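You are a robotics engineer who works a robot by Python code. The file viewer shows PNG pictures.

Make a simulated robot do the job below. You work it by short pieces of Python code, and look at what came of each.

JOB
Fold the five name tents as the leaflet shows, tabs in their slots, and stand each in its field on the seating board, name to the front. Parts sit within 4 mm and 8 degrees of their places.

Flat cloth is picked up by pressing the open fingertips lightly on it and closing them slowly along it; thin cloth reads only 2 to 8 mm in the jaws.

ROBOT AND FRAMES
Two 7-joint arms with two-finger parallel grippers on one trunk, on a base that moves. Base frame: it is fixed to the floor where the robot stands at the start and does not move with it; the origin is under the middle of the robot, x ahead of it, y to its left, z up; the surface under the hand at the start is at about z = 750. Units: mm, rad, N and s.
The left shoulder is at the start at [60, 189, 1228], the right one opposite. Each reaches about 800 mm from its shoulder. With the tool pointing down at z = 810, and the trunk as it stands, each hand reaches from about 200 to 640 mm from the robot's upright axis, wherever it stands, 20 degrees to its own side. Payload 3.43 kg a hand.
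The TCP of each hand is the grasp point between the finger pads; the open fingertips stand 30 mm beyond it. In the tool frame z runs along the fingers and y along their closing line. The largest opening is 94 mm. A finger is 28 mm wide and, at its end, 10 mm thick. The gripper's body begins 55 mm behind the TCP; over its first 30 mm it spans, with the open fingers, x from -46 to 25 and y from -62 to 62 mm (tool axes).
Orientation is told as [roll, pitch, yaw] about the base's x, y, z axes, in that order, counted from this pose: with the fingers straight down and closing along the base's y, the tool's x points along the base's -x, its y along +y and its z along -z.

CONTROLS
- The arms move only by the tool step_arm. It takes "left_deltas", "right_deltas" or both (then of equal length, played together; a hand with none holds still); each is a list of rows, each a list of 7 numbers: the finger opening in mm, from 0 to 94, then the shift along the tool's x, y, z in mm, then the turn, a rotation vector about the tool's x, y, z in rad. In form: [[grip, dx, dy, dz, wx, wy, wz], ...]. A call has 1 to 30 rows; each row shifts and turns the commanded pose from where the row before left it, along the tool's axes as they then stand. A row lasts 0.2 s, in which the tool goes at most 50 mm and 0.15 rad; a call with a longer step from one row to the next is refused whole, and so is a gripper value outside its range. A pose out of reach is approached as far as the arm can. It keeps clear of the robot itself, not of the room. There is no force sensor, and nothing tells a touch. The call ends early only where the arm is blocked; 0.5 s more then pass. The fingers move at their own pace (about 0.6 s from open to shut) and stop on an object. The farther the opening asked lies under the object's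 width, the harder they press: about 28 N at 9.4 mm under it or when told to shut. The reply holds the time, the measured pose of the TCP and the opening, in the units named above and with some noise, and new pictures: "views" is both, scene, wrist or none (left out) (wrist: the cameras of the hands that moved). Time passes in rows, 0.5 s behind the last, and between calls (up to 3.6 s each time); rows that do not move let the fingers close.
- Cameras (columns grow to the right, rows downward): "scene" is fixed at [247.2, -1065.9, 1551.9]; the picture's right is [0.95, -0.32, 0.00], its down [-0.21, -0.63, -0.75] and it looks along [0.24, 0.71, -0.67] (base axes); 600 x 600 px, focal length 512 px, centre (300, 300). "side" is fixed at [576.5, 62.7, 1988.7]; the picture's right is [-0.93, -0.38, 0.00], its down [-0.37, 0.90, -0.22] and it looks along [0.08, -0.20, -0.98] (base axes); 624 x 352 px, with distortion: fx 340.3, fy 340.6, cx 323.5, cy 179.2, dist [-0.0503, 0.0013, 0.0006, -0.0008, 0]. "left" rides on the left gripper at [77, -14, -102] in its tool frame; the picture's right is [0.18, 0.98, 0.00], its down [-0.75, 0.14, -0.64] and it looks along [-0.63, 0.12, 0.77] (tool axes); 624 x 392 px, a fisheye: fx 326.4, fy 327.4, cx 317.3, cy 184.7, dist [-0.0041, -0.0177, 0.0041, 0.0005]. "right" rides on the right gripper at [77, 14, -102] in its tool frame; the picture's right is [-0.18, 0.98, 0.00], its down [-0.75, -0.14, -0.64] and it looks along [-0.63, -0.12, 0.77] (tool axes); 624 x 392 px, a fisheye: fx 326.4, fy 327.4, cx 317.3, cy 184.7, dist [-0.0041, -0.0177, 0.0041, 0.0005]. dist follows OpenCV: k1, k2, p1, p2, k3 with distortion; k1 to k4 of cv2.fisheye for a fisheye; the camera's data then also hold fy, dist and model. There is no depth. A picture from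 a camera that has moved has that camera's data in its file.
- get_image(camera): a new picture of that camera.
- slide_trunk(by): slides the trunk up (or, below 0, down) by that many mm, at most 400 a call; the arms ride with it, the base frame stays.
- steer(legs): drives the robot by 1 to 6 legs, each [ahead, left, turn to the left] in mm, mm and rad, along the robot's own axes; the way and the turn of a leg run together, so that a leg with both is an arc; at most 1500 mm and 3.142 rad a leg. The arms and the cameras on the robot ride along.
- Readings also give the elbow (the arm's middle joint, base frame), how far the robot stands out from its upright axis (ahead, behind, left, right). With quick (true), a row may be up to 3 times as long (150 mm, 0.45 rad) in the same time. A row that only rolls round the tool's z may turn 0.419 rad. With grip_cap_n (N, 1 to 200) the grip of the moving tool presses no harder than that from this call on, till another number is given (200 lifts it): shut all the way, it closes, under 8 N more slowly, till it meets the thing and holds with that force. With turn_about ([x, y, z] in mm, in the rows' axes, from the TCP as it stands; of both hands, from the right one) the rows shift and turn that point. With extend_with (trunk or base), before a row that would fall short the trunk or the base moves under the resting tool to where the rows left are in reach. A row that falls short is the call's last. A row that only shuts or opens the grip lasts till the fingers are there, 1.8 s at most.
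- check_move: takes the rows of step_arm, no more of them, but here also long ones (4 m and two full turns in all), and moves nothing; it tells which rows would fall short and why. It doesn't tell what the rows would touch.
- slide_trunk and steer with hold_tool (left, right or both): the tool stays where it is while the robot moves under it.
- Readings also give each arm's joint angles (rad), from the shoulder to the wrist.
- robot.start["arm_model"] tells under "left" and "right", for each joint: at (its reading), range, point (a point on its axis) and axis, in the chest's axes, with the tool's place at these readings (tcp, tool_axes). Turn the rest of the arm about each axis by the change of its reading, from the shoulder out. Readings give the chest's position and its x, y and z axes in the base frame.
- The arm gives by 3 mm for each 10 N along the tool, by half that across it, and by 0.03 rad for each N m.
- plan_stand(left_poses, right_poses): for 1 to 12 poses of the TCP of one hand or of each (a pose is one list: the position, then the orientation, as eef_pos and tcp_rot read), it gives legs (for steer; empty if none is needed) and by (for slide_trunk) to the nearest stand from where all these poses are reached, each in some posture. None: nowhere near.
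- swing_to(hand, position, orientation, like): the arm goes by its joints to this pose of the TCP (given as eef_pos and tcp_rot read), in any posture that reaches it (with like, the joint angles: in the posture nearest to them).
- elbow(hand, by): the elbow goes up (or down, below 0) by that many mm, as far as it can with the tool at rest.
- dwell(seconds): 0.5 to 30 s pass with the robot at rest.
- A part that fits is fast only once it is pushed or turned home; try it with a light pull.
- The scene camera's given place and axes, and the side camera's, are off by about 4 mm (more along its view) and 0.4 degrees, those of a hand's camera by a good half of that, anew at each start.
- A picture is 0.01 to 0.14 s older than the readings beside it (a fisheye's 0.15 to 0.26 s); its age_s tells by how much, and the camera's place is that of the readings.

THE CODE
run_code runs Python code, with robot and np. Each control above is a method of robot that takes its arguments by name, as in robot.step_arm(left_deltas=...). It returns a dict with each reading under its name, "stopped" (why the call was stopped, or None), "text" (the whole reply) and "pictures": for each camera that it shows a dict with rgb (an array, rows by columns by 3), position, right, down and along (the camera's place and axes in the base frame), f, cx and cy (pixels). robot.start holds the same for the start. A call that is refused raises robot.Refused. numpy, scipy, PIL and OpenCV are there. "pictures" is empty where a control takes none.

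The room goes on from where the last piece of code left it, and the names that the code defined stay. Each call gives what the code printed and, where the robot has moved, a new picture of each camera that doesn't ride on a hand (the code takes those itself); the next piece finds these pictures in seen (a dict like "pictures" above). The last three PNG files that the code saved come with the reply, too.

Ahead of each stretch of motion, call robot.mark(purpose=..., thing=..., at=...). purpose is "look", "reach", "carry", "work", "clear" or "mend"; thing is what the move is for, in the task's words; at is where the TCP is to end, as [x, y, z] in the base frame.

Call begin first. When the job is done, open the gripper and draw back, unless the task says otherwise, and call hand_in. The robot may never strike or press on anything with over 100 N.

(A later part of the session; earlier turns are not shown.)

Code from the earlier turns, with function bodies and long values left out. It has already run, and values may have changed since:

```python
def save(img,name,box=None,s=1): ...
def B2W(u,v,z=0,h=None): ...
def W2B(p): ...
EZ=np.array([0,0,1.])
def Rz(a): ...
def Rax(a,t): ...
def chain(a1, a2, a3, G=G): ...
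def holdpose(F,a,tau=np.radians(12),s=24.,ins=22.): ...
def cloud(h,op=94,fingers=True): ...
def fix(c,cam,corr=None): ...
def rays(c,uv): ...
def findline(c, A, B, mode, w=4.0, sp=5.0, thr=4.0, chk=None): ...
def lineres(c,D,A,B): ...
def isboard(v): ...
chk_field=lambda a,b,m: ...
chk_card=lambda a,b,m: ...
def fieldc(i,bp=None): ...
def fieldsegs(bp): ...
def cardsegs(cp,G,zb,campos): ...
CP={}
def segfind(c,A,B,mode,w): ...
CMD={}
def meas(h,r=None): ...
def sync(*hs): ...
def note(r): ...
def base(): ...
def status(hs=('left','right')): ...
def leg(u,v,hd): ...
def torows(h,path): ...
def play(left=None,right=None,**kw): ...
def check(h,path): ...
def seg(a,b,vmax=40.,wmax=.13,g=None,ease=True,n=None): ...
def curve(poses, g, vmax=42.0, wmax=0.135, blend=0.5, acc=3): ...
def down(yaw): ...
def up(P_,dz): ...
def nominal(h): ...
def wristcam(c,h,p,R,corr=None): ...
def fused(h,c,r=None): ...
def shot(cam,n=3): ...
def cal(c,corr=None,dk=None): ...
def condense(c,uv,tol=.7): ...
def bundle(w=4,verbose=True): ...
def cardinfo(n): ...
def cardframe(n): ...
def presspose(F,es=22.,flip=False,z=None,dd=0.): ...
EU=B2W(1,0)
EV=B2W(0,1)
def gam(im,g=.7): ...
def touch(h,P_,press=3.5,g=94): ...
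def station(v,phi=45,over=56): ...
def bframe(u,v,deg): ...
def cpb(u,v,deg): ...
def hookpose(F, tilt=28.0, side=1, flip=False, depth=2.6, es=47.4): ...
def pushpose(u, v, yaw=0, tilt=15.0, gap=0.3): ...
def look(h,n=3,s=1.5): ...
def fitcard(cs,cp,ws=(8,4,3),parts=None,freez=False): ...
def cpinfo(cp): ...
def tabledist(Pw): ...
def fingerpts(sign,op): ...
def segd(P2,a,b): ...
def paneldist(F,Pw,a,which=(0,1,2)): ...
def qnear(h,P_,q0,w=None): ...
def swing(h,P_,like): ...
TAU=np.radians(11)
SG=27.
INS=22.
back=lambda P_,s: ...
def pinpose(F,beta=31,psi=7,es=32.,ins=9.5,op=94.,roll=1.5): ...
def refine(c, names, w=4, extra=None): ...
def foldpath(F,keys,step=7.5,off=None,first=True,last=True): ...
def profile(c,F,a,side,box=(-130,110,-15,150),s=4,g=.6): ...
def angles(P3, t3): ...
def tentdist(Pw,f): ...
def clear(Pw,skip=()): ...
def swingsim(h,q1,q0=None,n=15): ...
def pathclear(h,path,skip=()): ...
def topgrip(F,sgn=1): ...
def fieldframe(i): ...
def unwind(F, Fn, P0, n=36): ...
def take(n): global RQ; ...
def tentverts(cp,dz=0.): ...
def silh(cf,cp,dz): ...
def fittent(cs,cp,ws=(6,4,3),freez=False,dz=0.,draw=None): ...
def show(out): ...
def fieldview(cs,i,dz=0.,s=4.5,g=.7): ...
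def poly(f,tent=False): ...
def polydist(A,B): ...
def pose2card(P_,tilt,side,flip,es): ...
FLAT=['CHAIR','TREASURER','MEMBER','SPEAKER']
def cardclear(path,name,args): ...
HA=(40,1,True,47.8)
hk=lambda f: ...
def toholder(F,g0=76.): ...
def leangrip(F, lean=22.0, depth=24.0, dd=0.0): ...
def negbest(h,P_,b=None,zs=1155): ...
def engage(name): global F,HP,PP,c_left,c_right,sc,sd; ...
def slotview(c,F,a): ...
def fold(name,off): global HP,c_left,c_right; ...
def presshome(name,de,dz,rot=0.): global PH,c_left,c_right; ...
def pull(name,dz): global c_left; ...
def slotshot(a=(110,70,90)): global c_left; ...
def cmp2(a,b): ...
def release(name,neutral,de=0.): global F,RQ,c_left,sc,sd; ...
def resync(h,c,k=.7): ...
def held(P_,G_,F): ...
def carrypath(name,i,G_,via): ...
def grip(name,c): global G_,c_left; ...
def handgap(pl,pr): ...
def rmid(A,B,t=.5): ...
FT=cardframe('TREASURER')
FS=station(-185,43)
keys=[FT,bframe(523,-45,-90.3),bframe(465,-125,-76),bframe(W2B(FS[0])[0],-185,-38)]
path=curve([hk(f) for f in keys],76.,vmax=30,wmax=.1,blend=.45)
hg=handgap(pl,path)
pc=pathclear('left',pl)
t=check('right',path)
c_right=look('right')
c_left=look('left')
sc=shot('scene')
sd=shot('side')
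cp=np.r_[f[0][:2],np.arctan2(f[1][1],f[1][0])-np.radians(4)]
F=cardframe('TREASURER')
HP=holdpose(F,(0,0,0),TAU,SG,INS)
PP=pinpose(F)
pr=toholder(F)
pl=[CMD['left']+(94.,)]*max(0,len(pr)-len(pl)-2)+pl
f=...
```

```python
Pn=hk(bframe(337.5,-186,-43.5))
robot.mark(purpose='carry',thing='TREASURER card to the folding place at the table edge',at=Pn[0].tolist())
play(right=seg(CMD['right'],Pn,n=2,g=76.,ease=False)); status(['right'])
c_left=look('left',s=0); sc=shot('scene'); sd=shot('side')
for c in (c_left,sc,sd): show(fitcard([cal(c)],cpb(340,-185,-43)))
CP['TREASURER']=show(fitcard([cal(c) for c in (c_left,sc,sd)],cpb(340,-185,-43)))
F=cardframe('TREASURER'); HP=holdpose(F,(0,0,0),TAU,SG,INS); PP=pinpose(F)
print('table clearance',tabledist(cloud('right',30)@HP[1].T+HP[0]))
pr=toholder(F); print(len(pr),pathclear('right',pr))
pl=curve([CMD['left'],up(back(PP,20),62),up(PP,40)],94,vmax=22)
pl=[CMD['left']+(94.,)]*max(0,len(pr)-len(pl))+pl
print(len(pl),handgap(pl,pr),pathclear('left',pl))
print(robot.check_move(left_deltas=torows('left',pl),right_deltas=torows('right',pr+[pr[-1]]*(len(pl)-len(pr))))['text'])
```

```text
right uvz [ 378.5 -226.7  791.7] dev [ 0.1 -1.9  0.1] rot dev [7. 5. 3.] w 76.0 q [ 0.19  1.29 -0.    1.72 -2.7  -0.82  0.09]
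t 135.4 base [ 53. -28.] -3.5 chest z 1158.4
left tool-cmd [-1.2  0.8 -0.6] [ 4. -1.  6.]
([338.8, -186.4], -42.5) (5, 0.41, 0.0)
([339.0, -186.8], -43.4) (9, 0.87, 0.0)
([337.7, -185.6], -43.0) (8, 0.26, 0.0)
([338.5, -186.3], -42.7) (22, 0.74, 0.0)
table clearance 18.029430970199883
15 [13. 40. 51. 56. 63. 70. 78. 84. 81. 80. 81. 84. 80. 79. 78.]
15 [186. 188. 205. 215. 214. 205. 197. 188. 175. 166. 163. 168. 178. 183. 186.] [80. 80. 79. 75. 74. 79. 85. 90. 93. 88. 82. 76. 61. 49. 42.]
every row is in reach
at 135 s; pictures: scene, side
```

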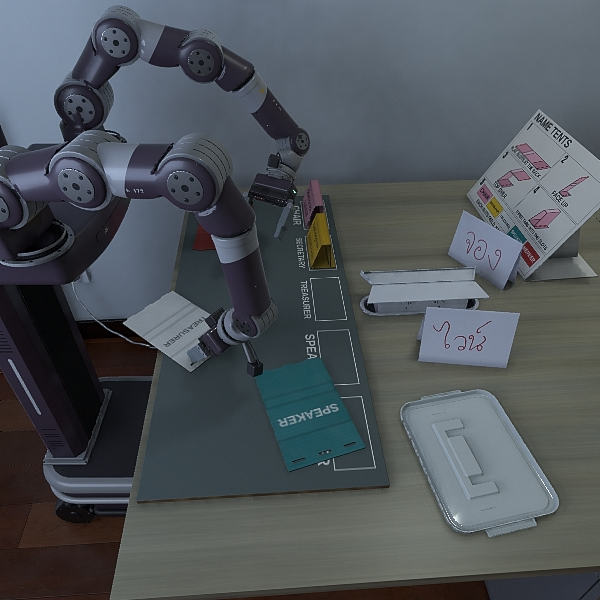

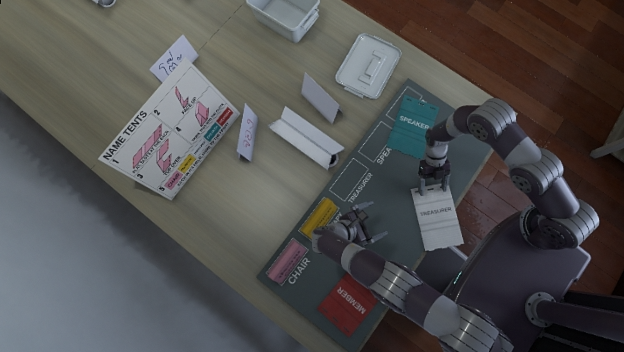

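```python
robot.mark(purpose='reach',thing='hold down the base and take the back panel of TREASURER',at=HP[0].tolist())
play(pl,pr); status()
c_left=look('left'); c_right=look('right'); sc=shot('scene'); sd=shot('side')
for c in (c_left,c_right,sc,sd): show(fitcard([cal(c)],CP['TREASURER'],ws=(5,3)))
```

```text
left uvz [ 456.5 -175.8  833.1] dev [-0.2  1.3  1.7] rot dev [3. 3. 2.] w 93.7 q [-0.35  1.13  0.78  0.59 -2.06 -1.26 -2.5 ]
right uvz [ 177.5 -197.6  857.9] dev [-0.5 -0.9  1.6] rot dev [3. 1. 2.] w 29.7 q [ 1.7   1.46  0.41  1.96 -2.69 -0.93 -1.85]
t 139.6 base [ 53. -28.] -3.5 chest z 1151.9
left tool-cmd [0.9 1.9 1.2] [3. 3. 3.]
right tool-cmd [-1.  -1.3  1.7] [4. 2. 3.]
([338.4, -186.4], -43.1) (7, 0.93, 0.0)
([338.0, -179.6], -42.8) (6, 0.52, 0.0)
([337.8, -185.6], -43.2) (10, 0.21, 0.0)
([337.7, -185.9], -43.3) (8, 0.13, 0.0)
at 140 s; pictures: scene, side, left.png, right.png
```

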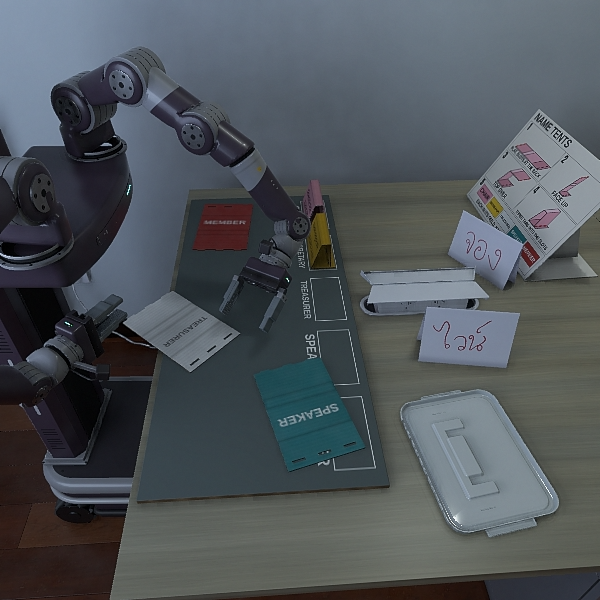

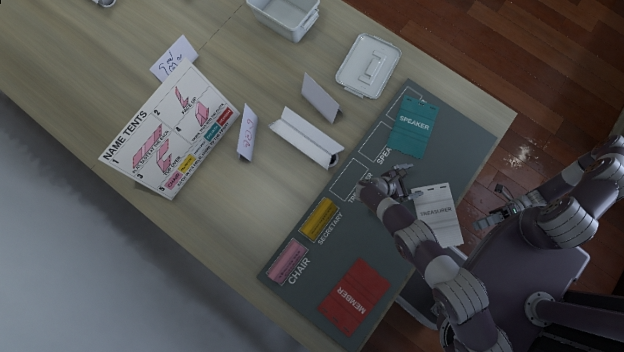

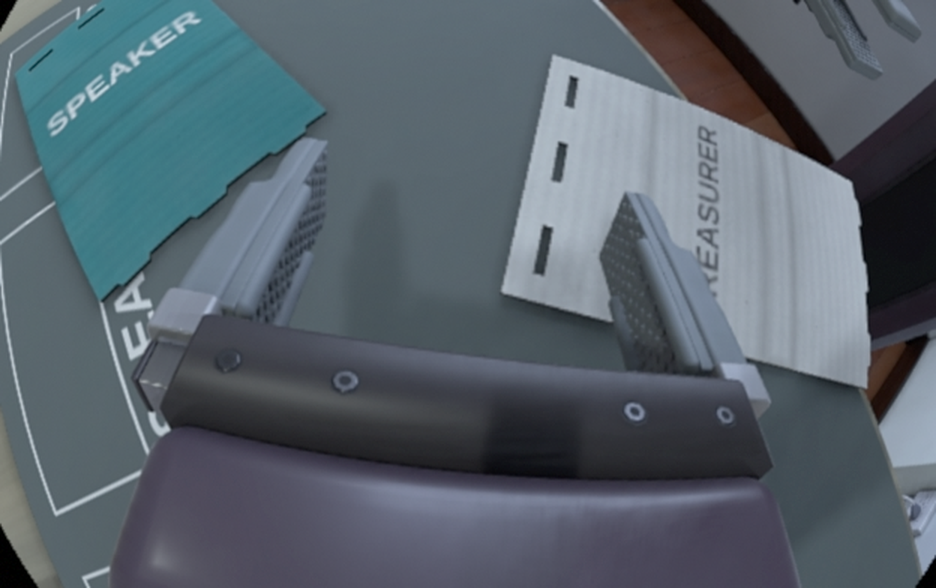

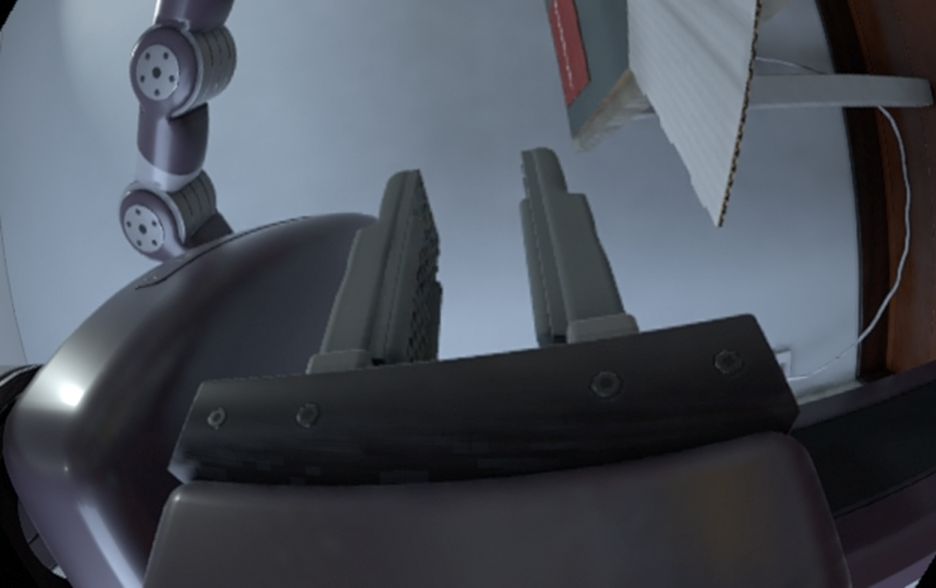

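```python
CP['TREASURER']=show(fitcard([cal(c) for c in (c_left,sc,sd)],CP['TREASURER'],ws=(4,3)))
refine(c_left,['TREASURER','SPEAKER']); print('left by picture - cmd',np.round(W2B(cal(c_left)['tp'][0]-CMD['left'][0]),1))
resync('left',c_left); resync('right',c_right,.5)
engage('TREASURER')
```

```text
([338.2, -186.2], -43.1) (25, 0.61, 0.0)
refine 23 [-0.4 -0.2 -0.3] [ 0.3  0.4 -2.4] 0.7
left by picture - cmd [0.4 1.7 0.8]
pin hand clearance to tents [50, 208]
[[-39.0, 87.0], [-39.0, 70.0], [-39.0, 44.0], [-38.0, 19.0], [-26.0, 0.0], [-9.0, -0.0], [0.0, 0.0]]
left uvz [ 458.1 -179.1  790.7] dev [ 1.7 -1.2  2.3] rot dev [ 6. 13. -3.] w 93.7 q [-0.35  1.35  0.65  0.48 -2.07 -1.27 -2.48]
right uvz [ 198.1 -161.2  760.9] dev [ 0.3  2.1 -0.4] rot dev [ 5. -2.  6.] w 18.0 q [ 1.59  1.81  0.41  1.61 -2.56 -0.97 -1.93]
t 142.0 base [ 53. -28.] -3.5 chest z 1152.0
left tool-cmd [ 1.9 -0.1  2.1] [ 6. 13. -3.]
right tool-cmd [ 0.5  1.7 -0.9] [ 5. -1.  4.]
(array([ 338.2, -186.2]), np.float64(-43.1))
([337.5, -185.9], -43.3) (29, 1.0, 0.0)
at 142 s; pictures: scene, side, left.png, a.png
```

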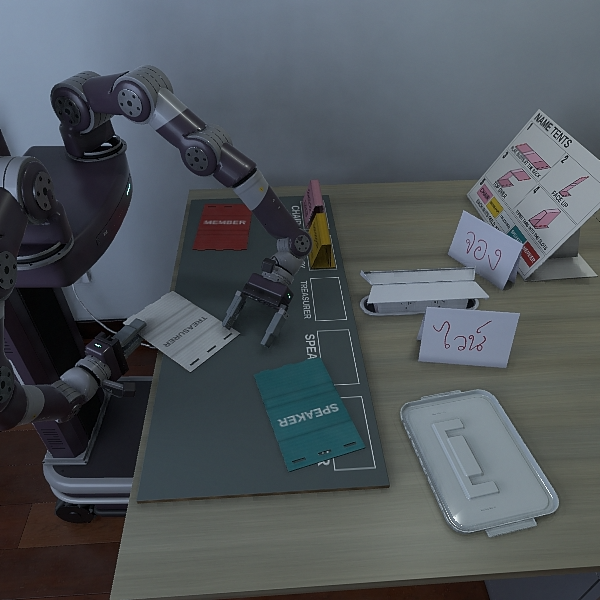

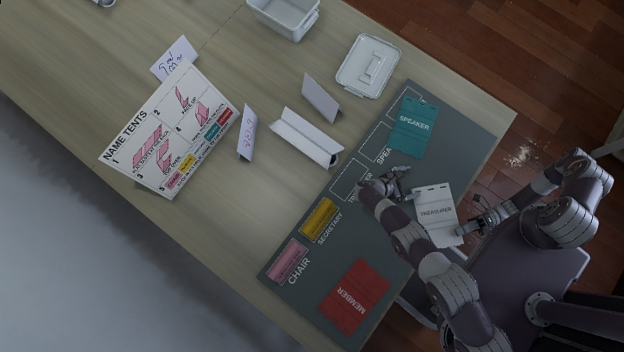

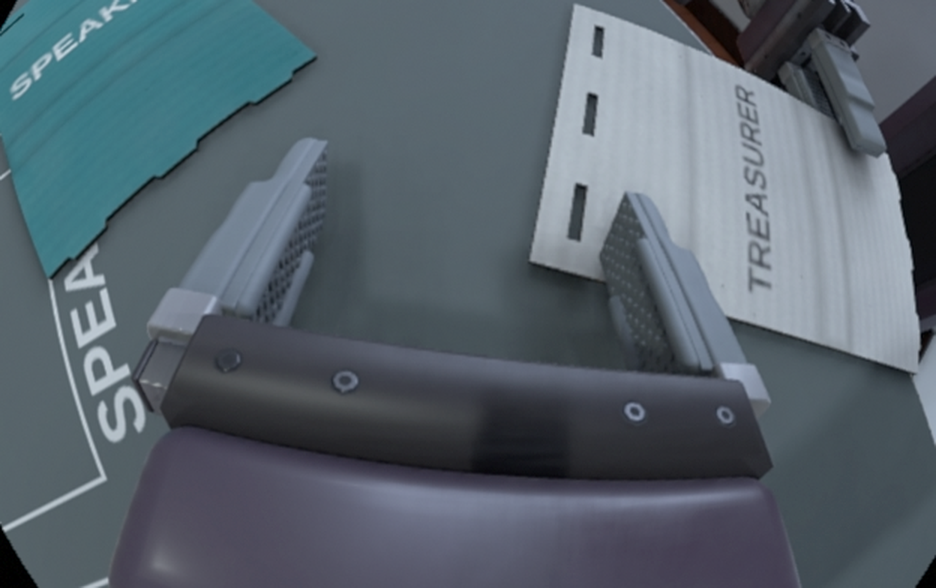

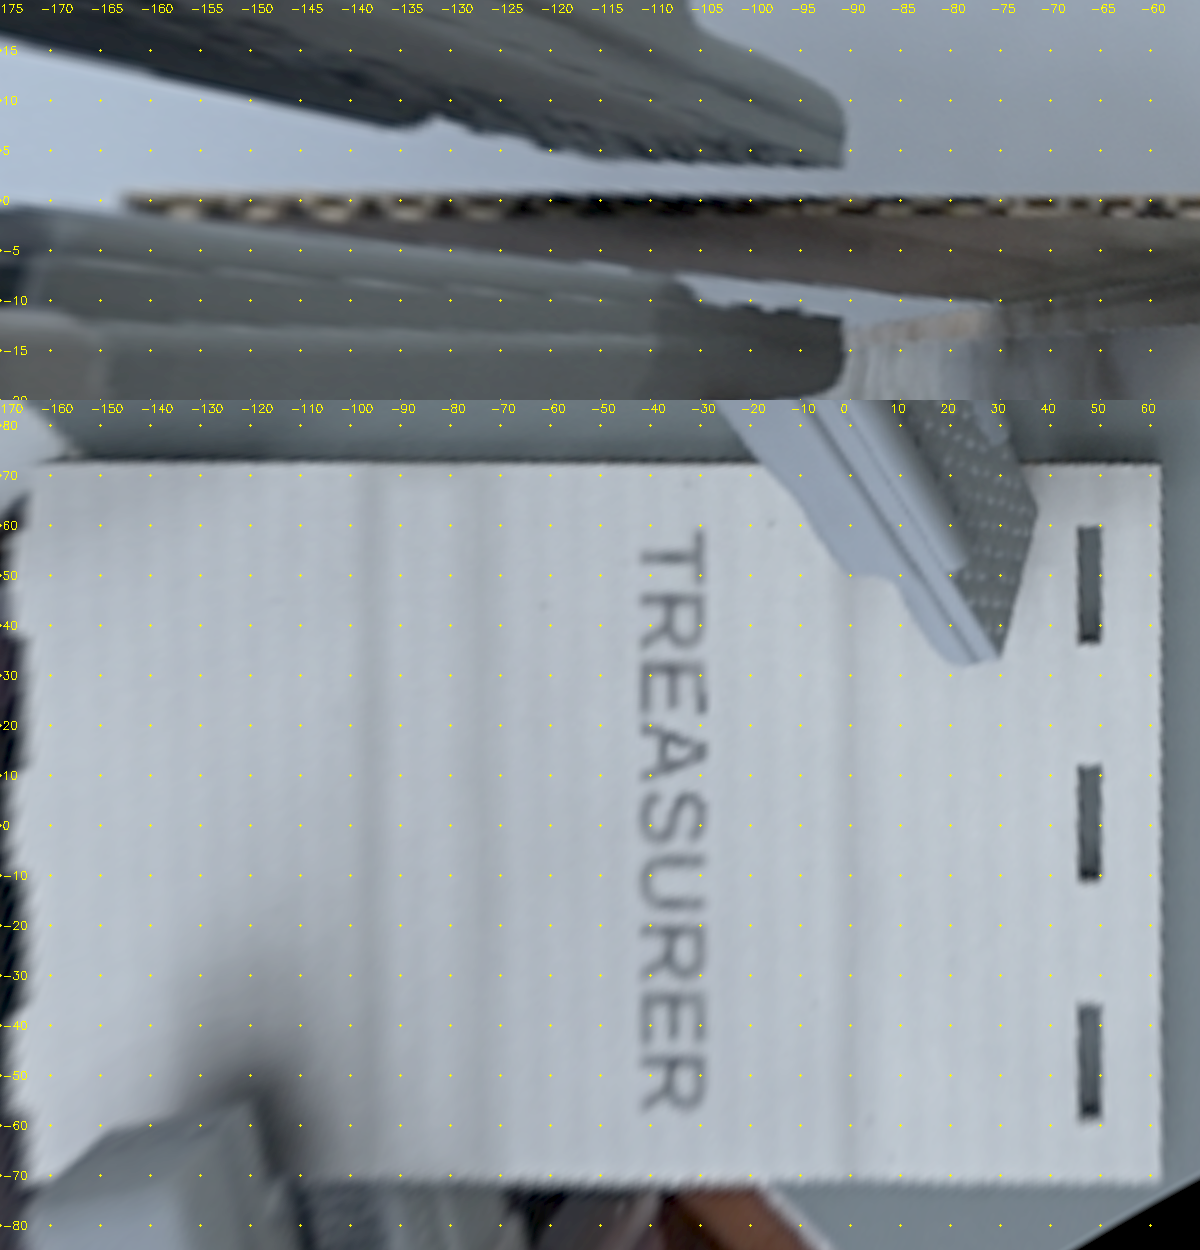

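```python
from scipy.optimize import fsolve
a12=fsolve(lambda a:chain(a[0],a[1],0)[1]-np.array([47.4,77.3]),[110,52]); print(a12)
FOLD=[(0,0,0),(18,28,12),(40,38,12),(110,38,15),(110,70,15),(110,66,45),(110,56,83),(a12[0],a12[1],270-a12.sum())]
fold('TREASURER',0.5*EU+1.5*EV-0.4*EZ)
```

```text
[110.88786218  49.44775399]
39 every row is in reach
right uvz [ 198.6 -163.3  760.5] dev [ 1.3 -0.8 -0.8] rot dev [ 6.  1. -3.] w 2.2 q [ 1.61  1.81  0.41  1.61 -2.57 -0.97 -1.92]
t 142.5 base [ 53. -28.] -3.5 chest z 1152.0
left uvz [ 458.1 -179.5  790.5] dev [ 1.6 -1.5  2.1] rot dev [ 5. 15. -1.] w 93.6 q [-0.35  1.35  0.65  0.48 -2.07 -1.27 -2.48]
right uvz [ 318.7 -276.2  816. ] dev [ 0.9 -0.2 -1.3] rot dev [-3.  9.  3.] w 2.2 q [ 1.13  1.54  0.1   2.   -1.86 -1.19  2.66]
t 151.2 base [ 53. -28.] -3.5 chest z 1152.4
left tool-cmd [ 2.1 -0.4  2.1] [ 5. 15. -2.]
right tool-cmd [ 0.8 -0.7 -1.6] [-3.  9.  4.]
at 151 s; pictures: scene, side, left.png, right.png, a.png
```

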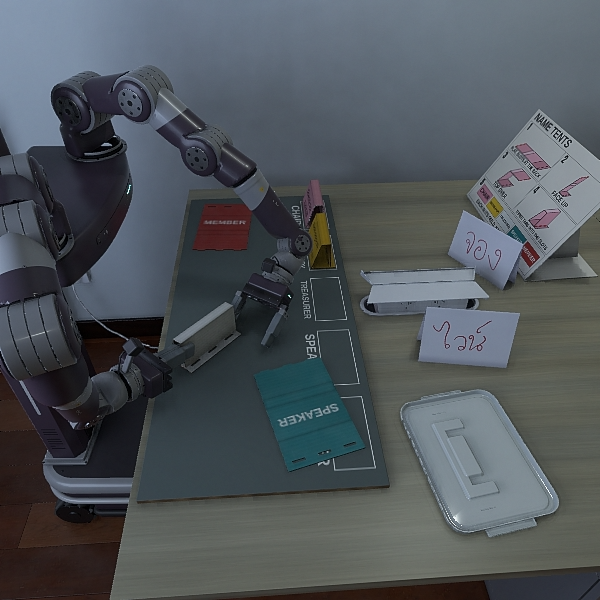

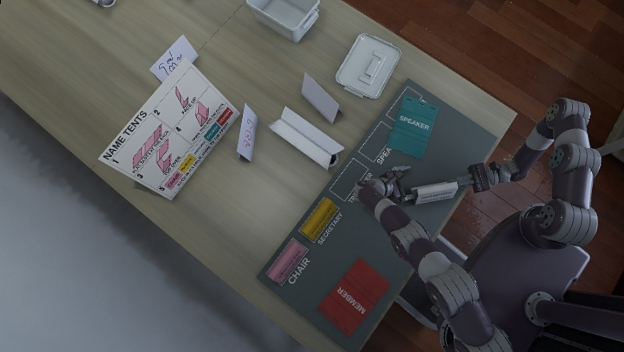

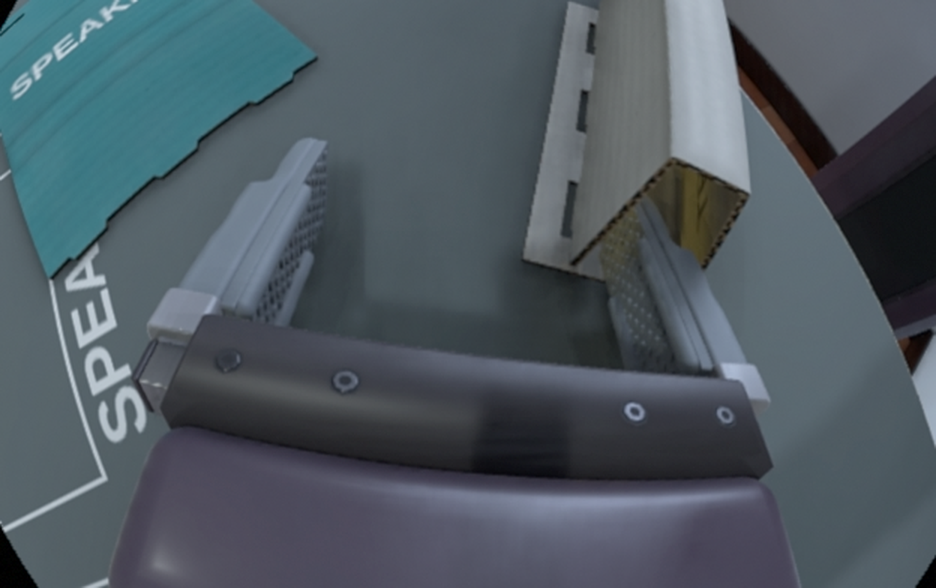

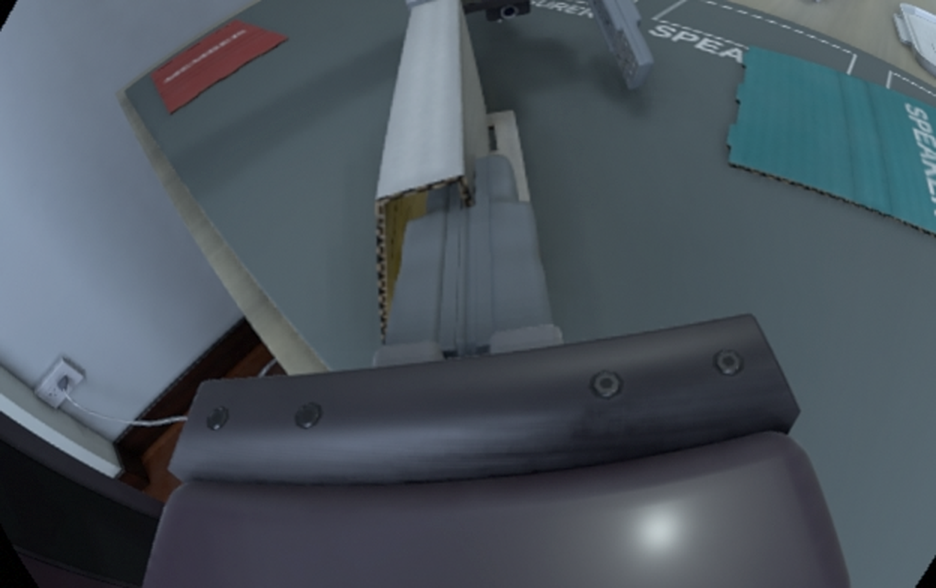

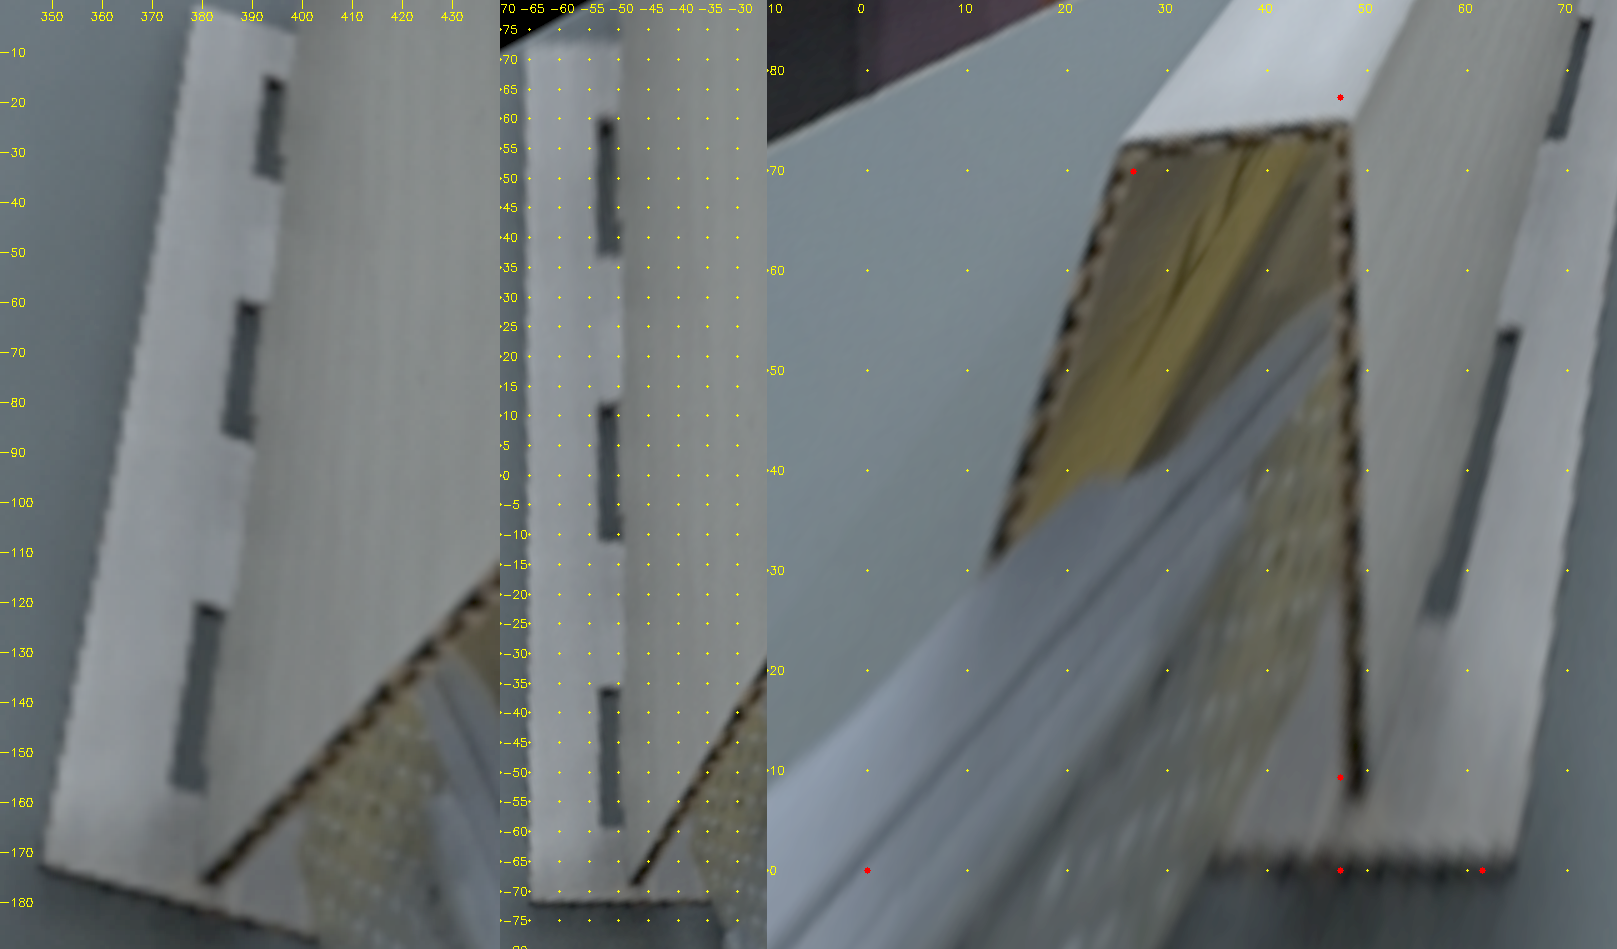

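```python
F0=F; F=(F0[0]+3.2*F0[1],F0[1],F0[2])
def nudge(h,de,dz,rot=0.,lev=0.,yaw=0.,dd=0.):
    C1,e,d=F; P0=CMD[h]; piv=C1+47.4*e; ax=np.cross(EZ,e); Rr=Rax(ax,np.radians(rot))@Rax(np.cross(d,EZ),lev)@Rz(yaw)
    return (piv+Rr@(P0[0]-piv)+de*e+dd*d+dz*EZ,Rr@P0[1])
Pn=nudge('right',1.7,-1.5,rot=-1.0)
robot.mark(purpose='work',thing='tabs of TREASURER into the slots',at=up(Pn,-7)[0].tolist())
play(right=seg(CMD['right'],Pn,n=2,g=0.,ease=False)); status()
c_left=look('left',4,s=0); save(slotview(c_left,F,(110,60,100)),'a.png')
```

```text
left uvz [ 458.  -179.4  790.5] dev [ 1.6 -1.4  2.1] rot dev [ 5. 14. -0.] w 93.7 q [-0.35  1.35  0.66  0.48 -2.07 -1.27 -2.48]
right uvz [ 318.5 -277.2  814.6] dev [ 0.3 -0.7 -1.2] rot dev [ 0.  7. -0.] w 2.2 q [ 1.13  1.54  0.1   1.99 -1.87 -1.2   2.65]
t 152.0 base [ 53. -28.] -3.5 chest z 1152.4
left tool-cmd [ 2.1 -0.2  2.1] [ 5. 14. -1.]
at 152 s; pictures: scene, side, a.png
```

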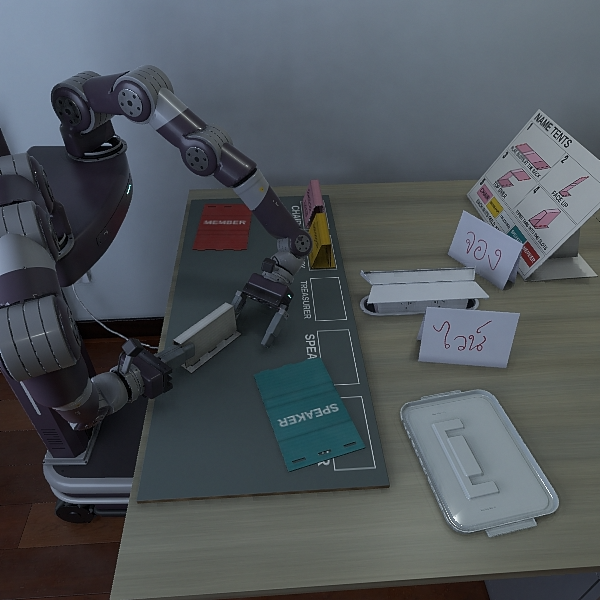

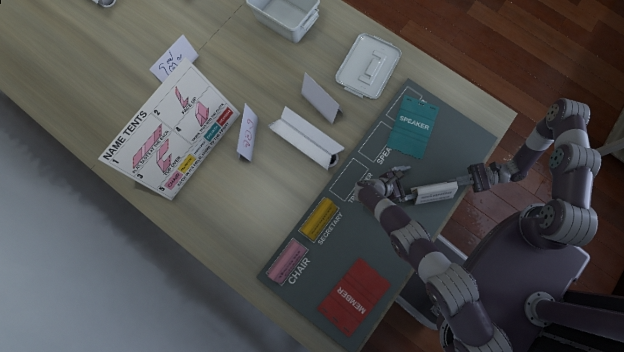

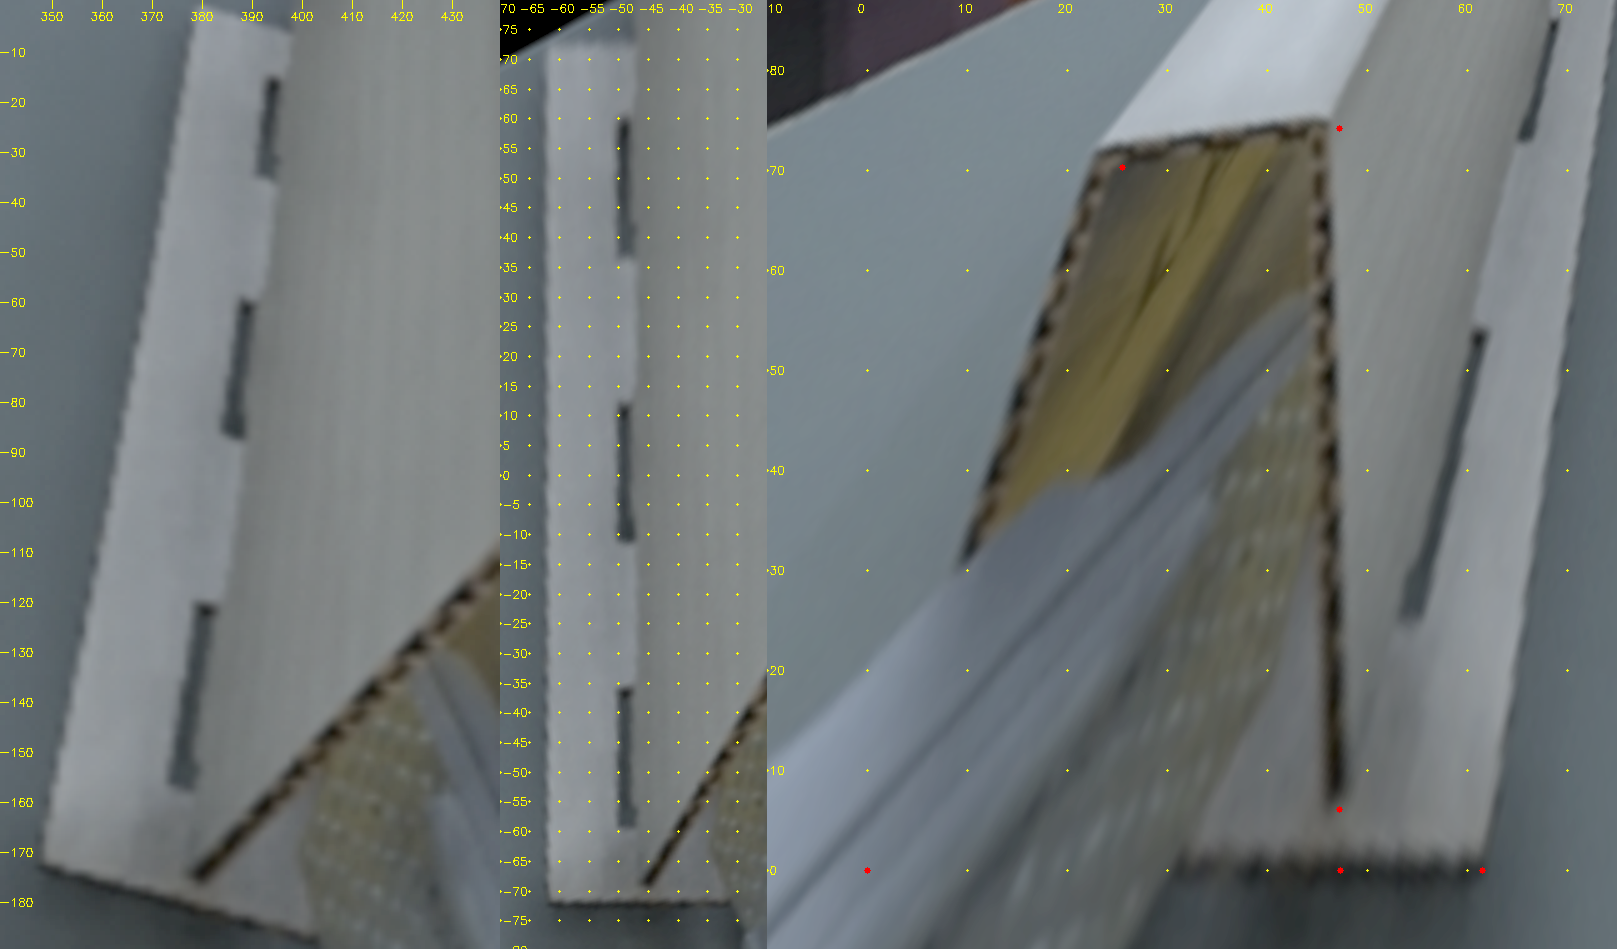

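```python
c_prev=c_left
presshome('TREASURER',0.1,8.3)
c_right=look('right')
```

```text
left uvz [ 457.9 -179.4  790.4] dev [ 1.5 -1.4  2. ] rot dev [ 5. 14. -0.] w 93.7 q [-0.35  1.35  0.65  0.48 -2.07 -1.27 -2.48]
right uvz [ 320.4 -277.6  810.7] dev [ 2.1 -1.   3.2] rot dev [12.  8. -5.] w 2.0 q [ 1.13  1.57  0.1   1.97 -1.87 -1.2   2.66]
t 153.1 base [ 53. -29.] -3.5 chest z 1152.8
left tool-cmd [ 2.  -0.3  2. ] [ 5. 14. -2.]
right tool-cmd [ 2.1 -2.   3. ] [12.  9. -6.]
at 153 s; pictures: scene, side, a.png, right.png
```

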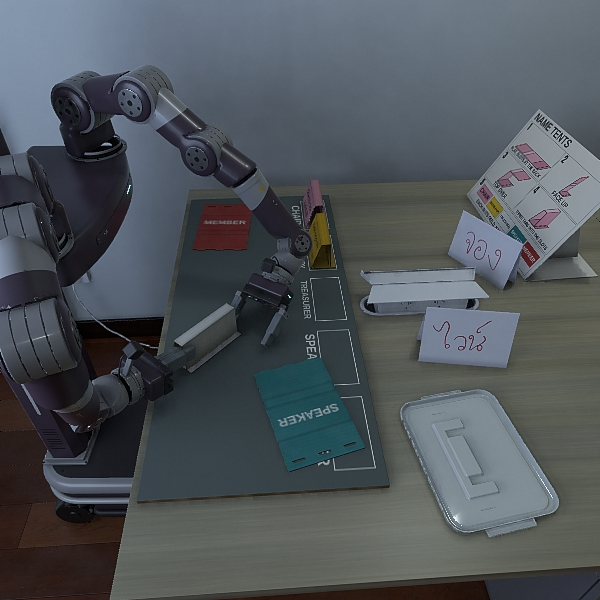

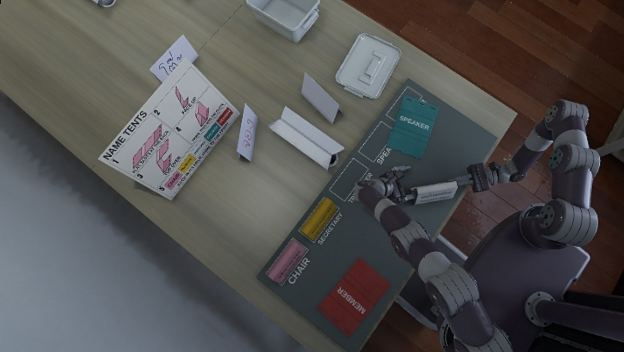

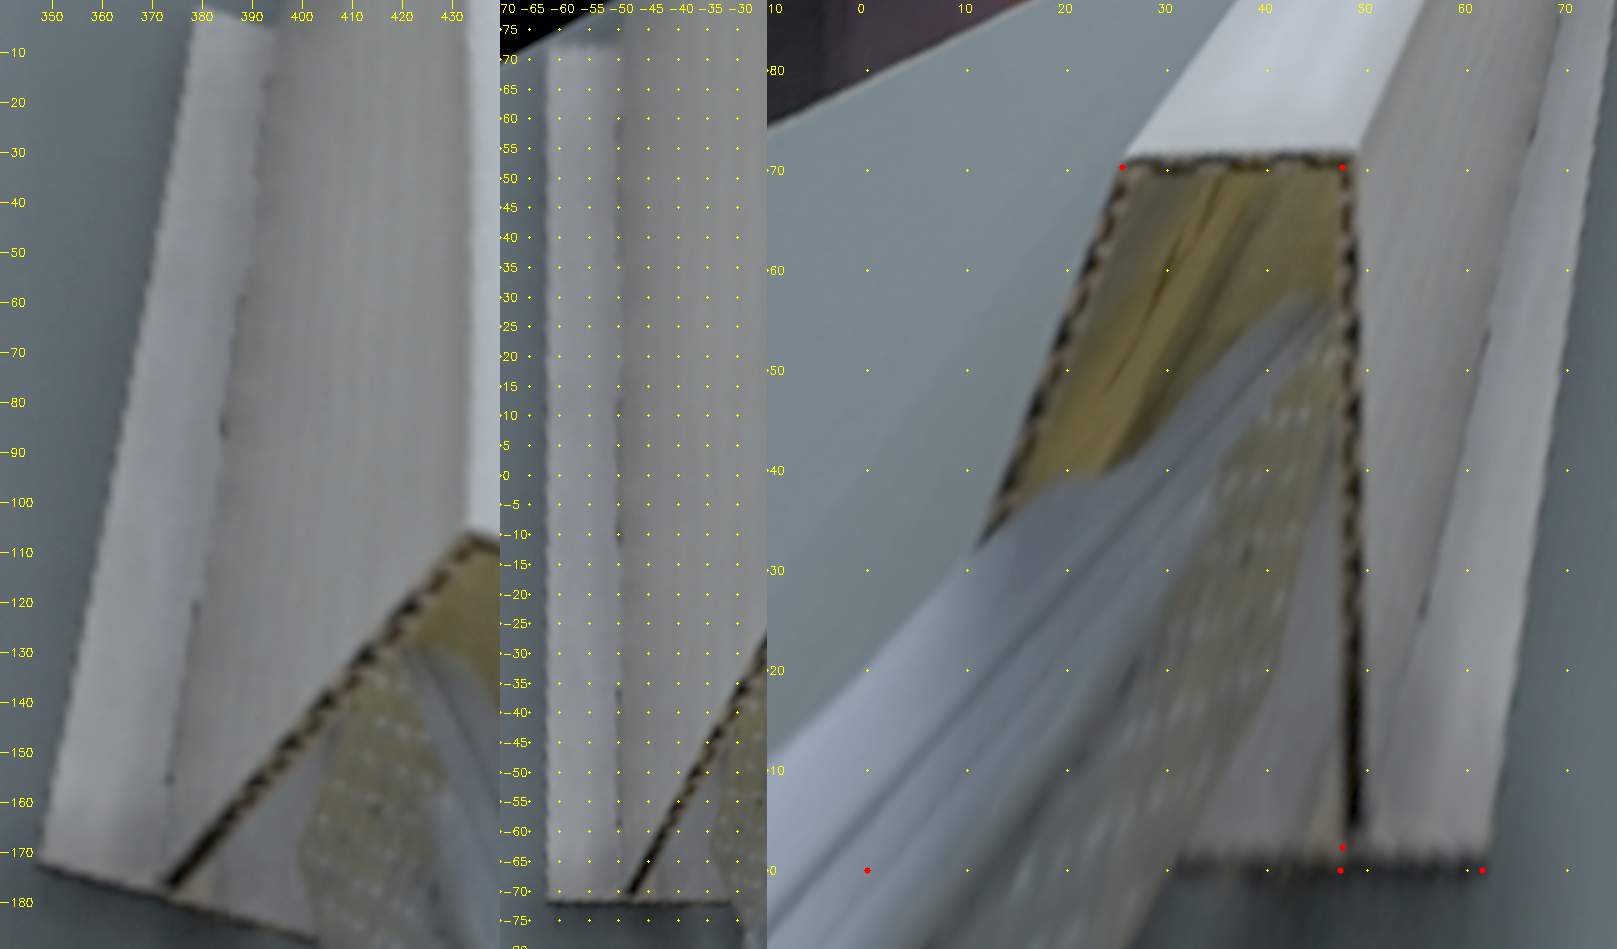

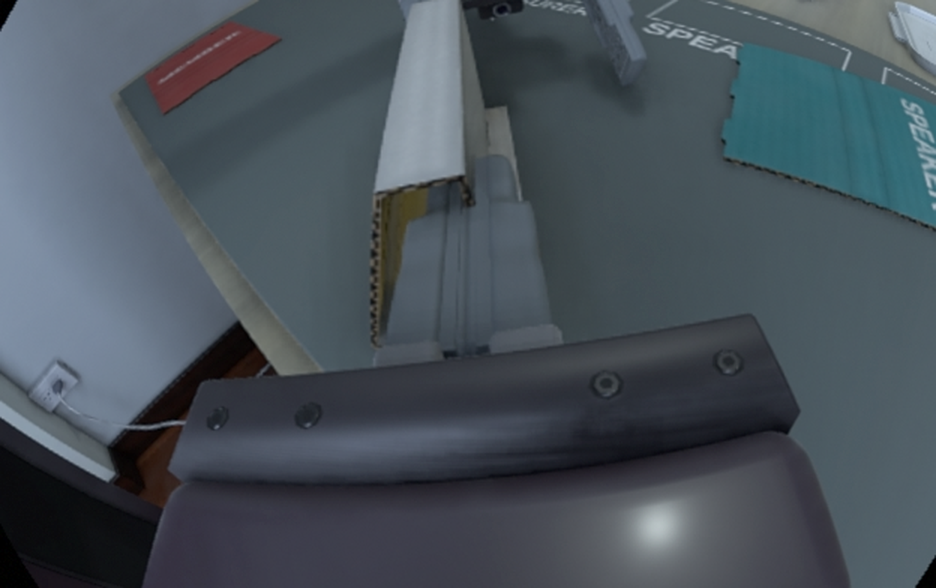

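```python
c_home=c_left
pull('TREASURER',7.2); cmp2(c_home,c_left)
```

```text
left uvz [ 458.1 -179.3  790.4] dev [ 1.7 -1.4  2. ] rot dev [ 5. 15. -1.] w 93.7 q [-0.35  1.35  0.66  0.48 -2.07 -1.27 -2.48]
right uvz [ 318.7 -277.4  812.3] dev [ 0.4 -0.9 -2.4] rot dev [-4. 11. -6.] w 2.0 q [ 1.13  1.55  0.11  1.99 -1.86 -1.19  2.64]
t 154.2 base [ 53. -28.] -3.5 chest z 1152.2
left tool-cmd [ 2.1 -0.6  1.6] [ 5. 15. -0.]
at 154 s; pictures: scene, side, a.png, b.png
```

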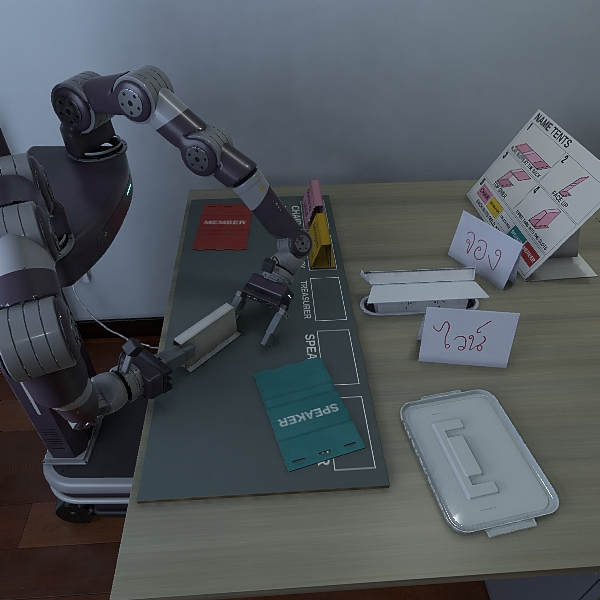

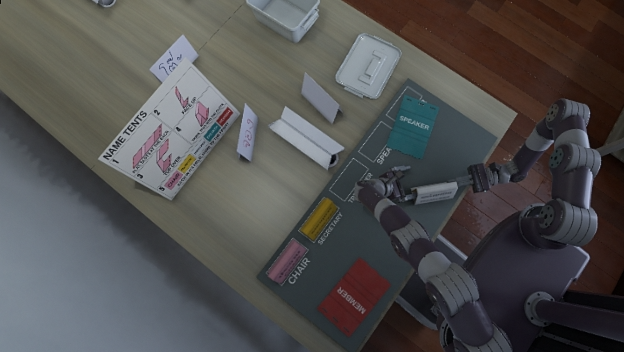

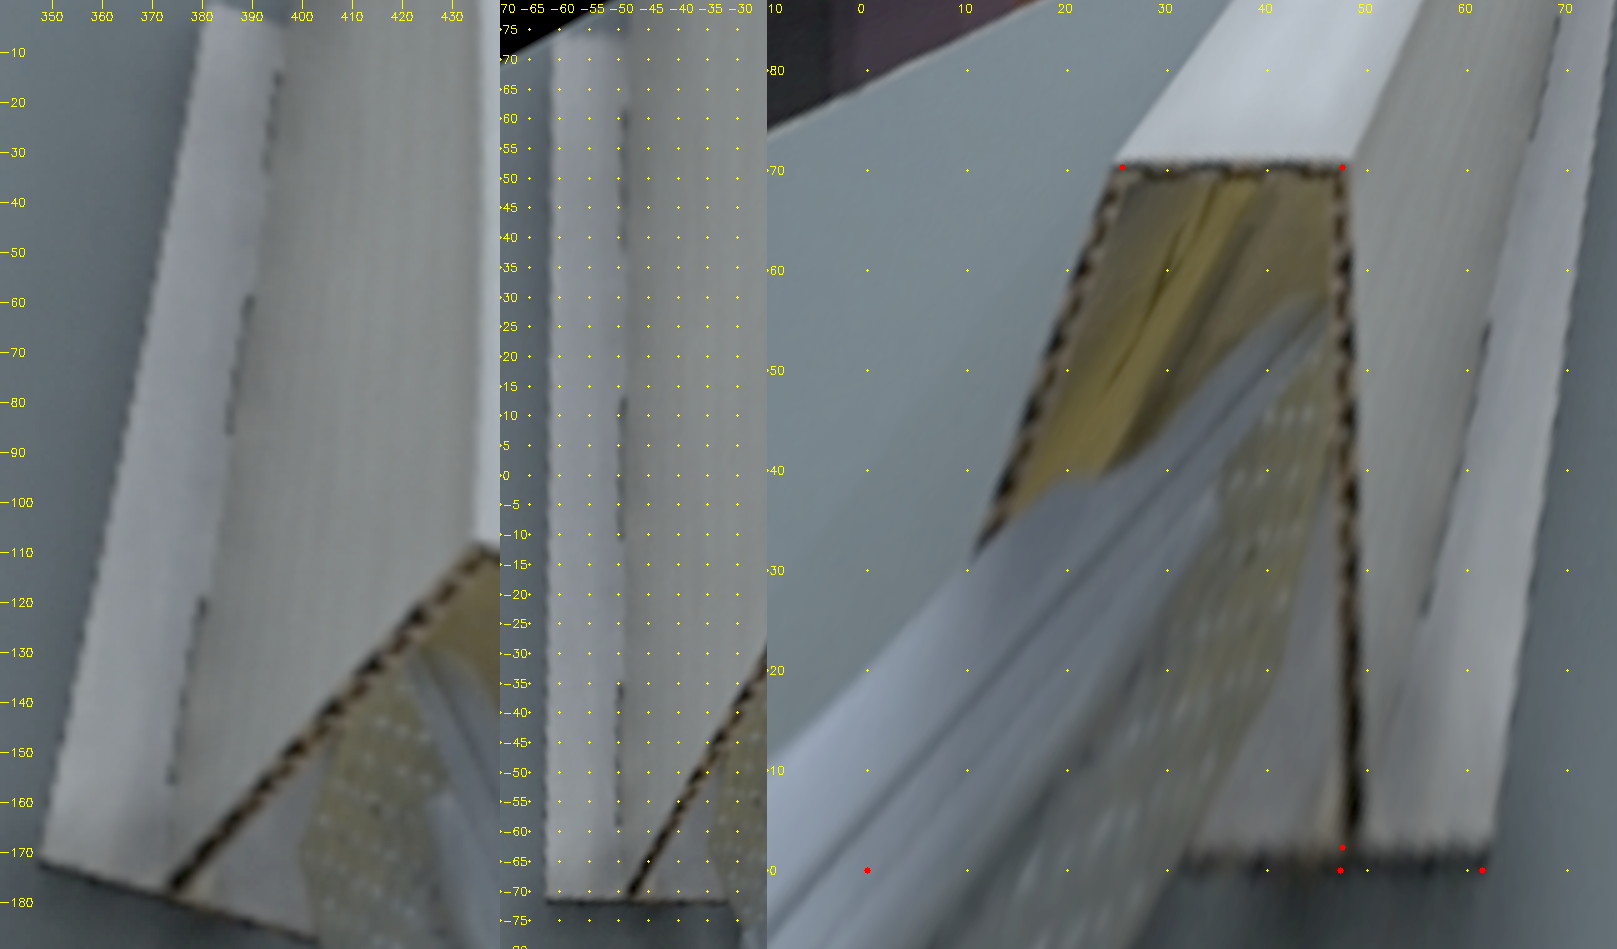

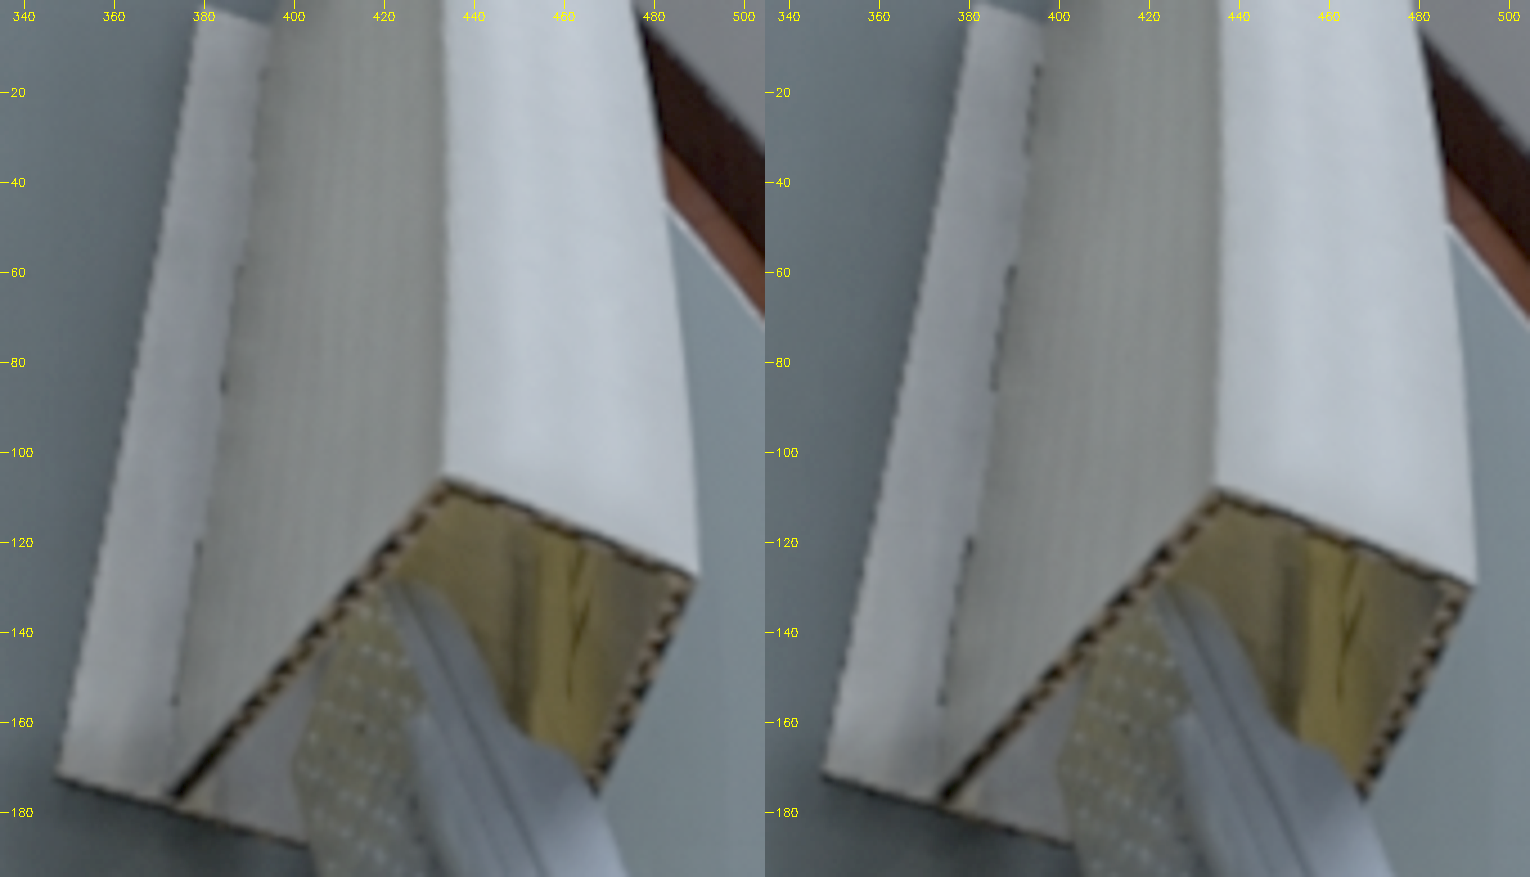

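```python
FLAT.remove('TREASURER')
release('TREASURER',4.8,1.5)
```

```text
[ 0.  0.  1.  8. 11. 13. 16. 20. 24. 27.] every row is in reach
left uvz [ 360.2 -208.5  892.1] dev [-3.5  1.3  2.3] rot dev [4. 1. 3.] w 93.7 q [-0.72  0.49  0.98  1.05 -2.44 -0.74 -2.09]
right uvz [ 256.3 -274.1  852.6] dev [ 1.4 -0.6 -2. ] rot dev [ 5.  5. -5.] w 30.2 q [ 1.57  1.48  0.29  2.03 -2.11 -1.13  1.32]
t 158.8 base [ 53. -28.] -3.5 chest z 1152.3
left tool-cmd [-2.7  0.6  1.6] [4. 1. 3.]
([339.9, -188.1], -43.3)
([353.5, -185.1], -62.3) (1, 0.52, 0.0)
([313.9, -193.1], -12.9) (3, 1.11, 0.0)
([339.2, -188.6], -44.0) (3, 0.09, 0.0)
([339.3, -188.7], -43.9) (9, 1.7, 0.0)
at 159 s; pictures: scene, side, left.png, a.png
```

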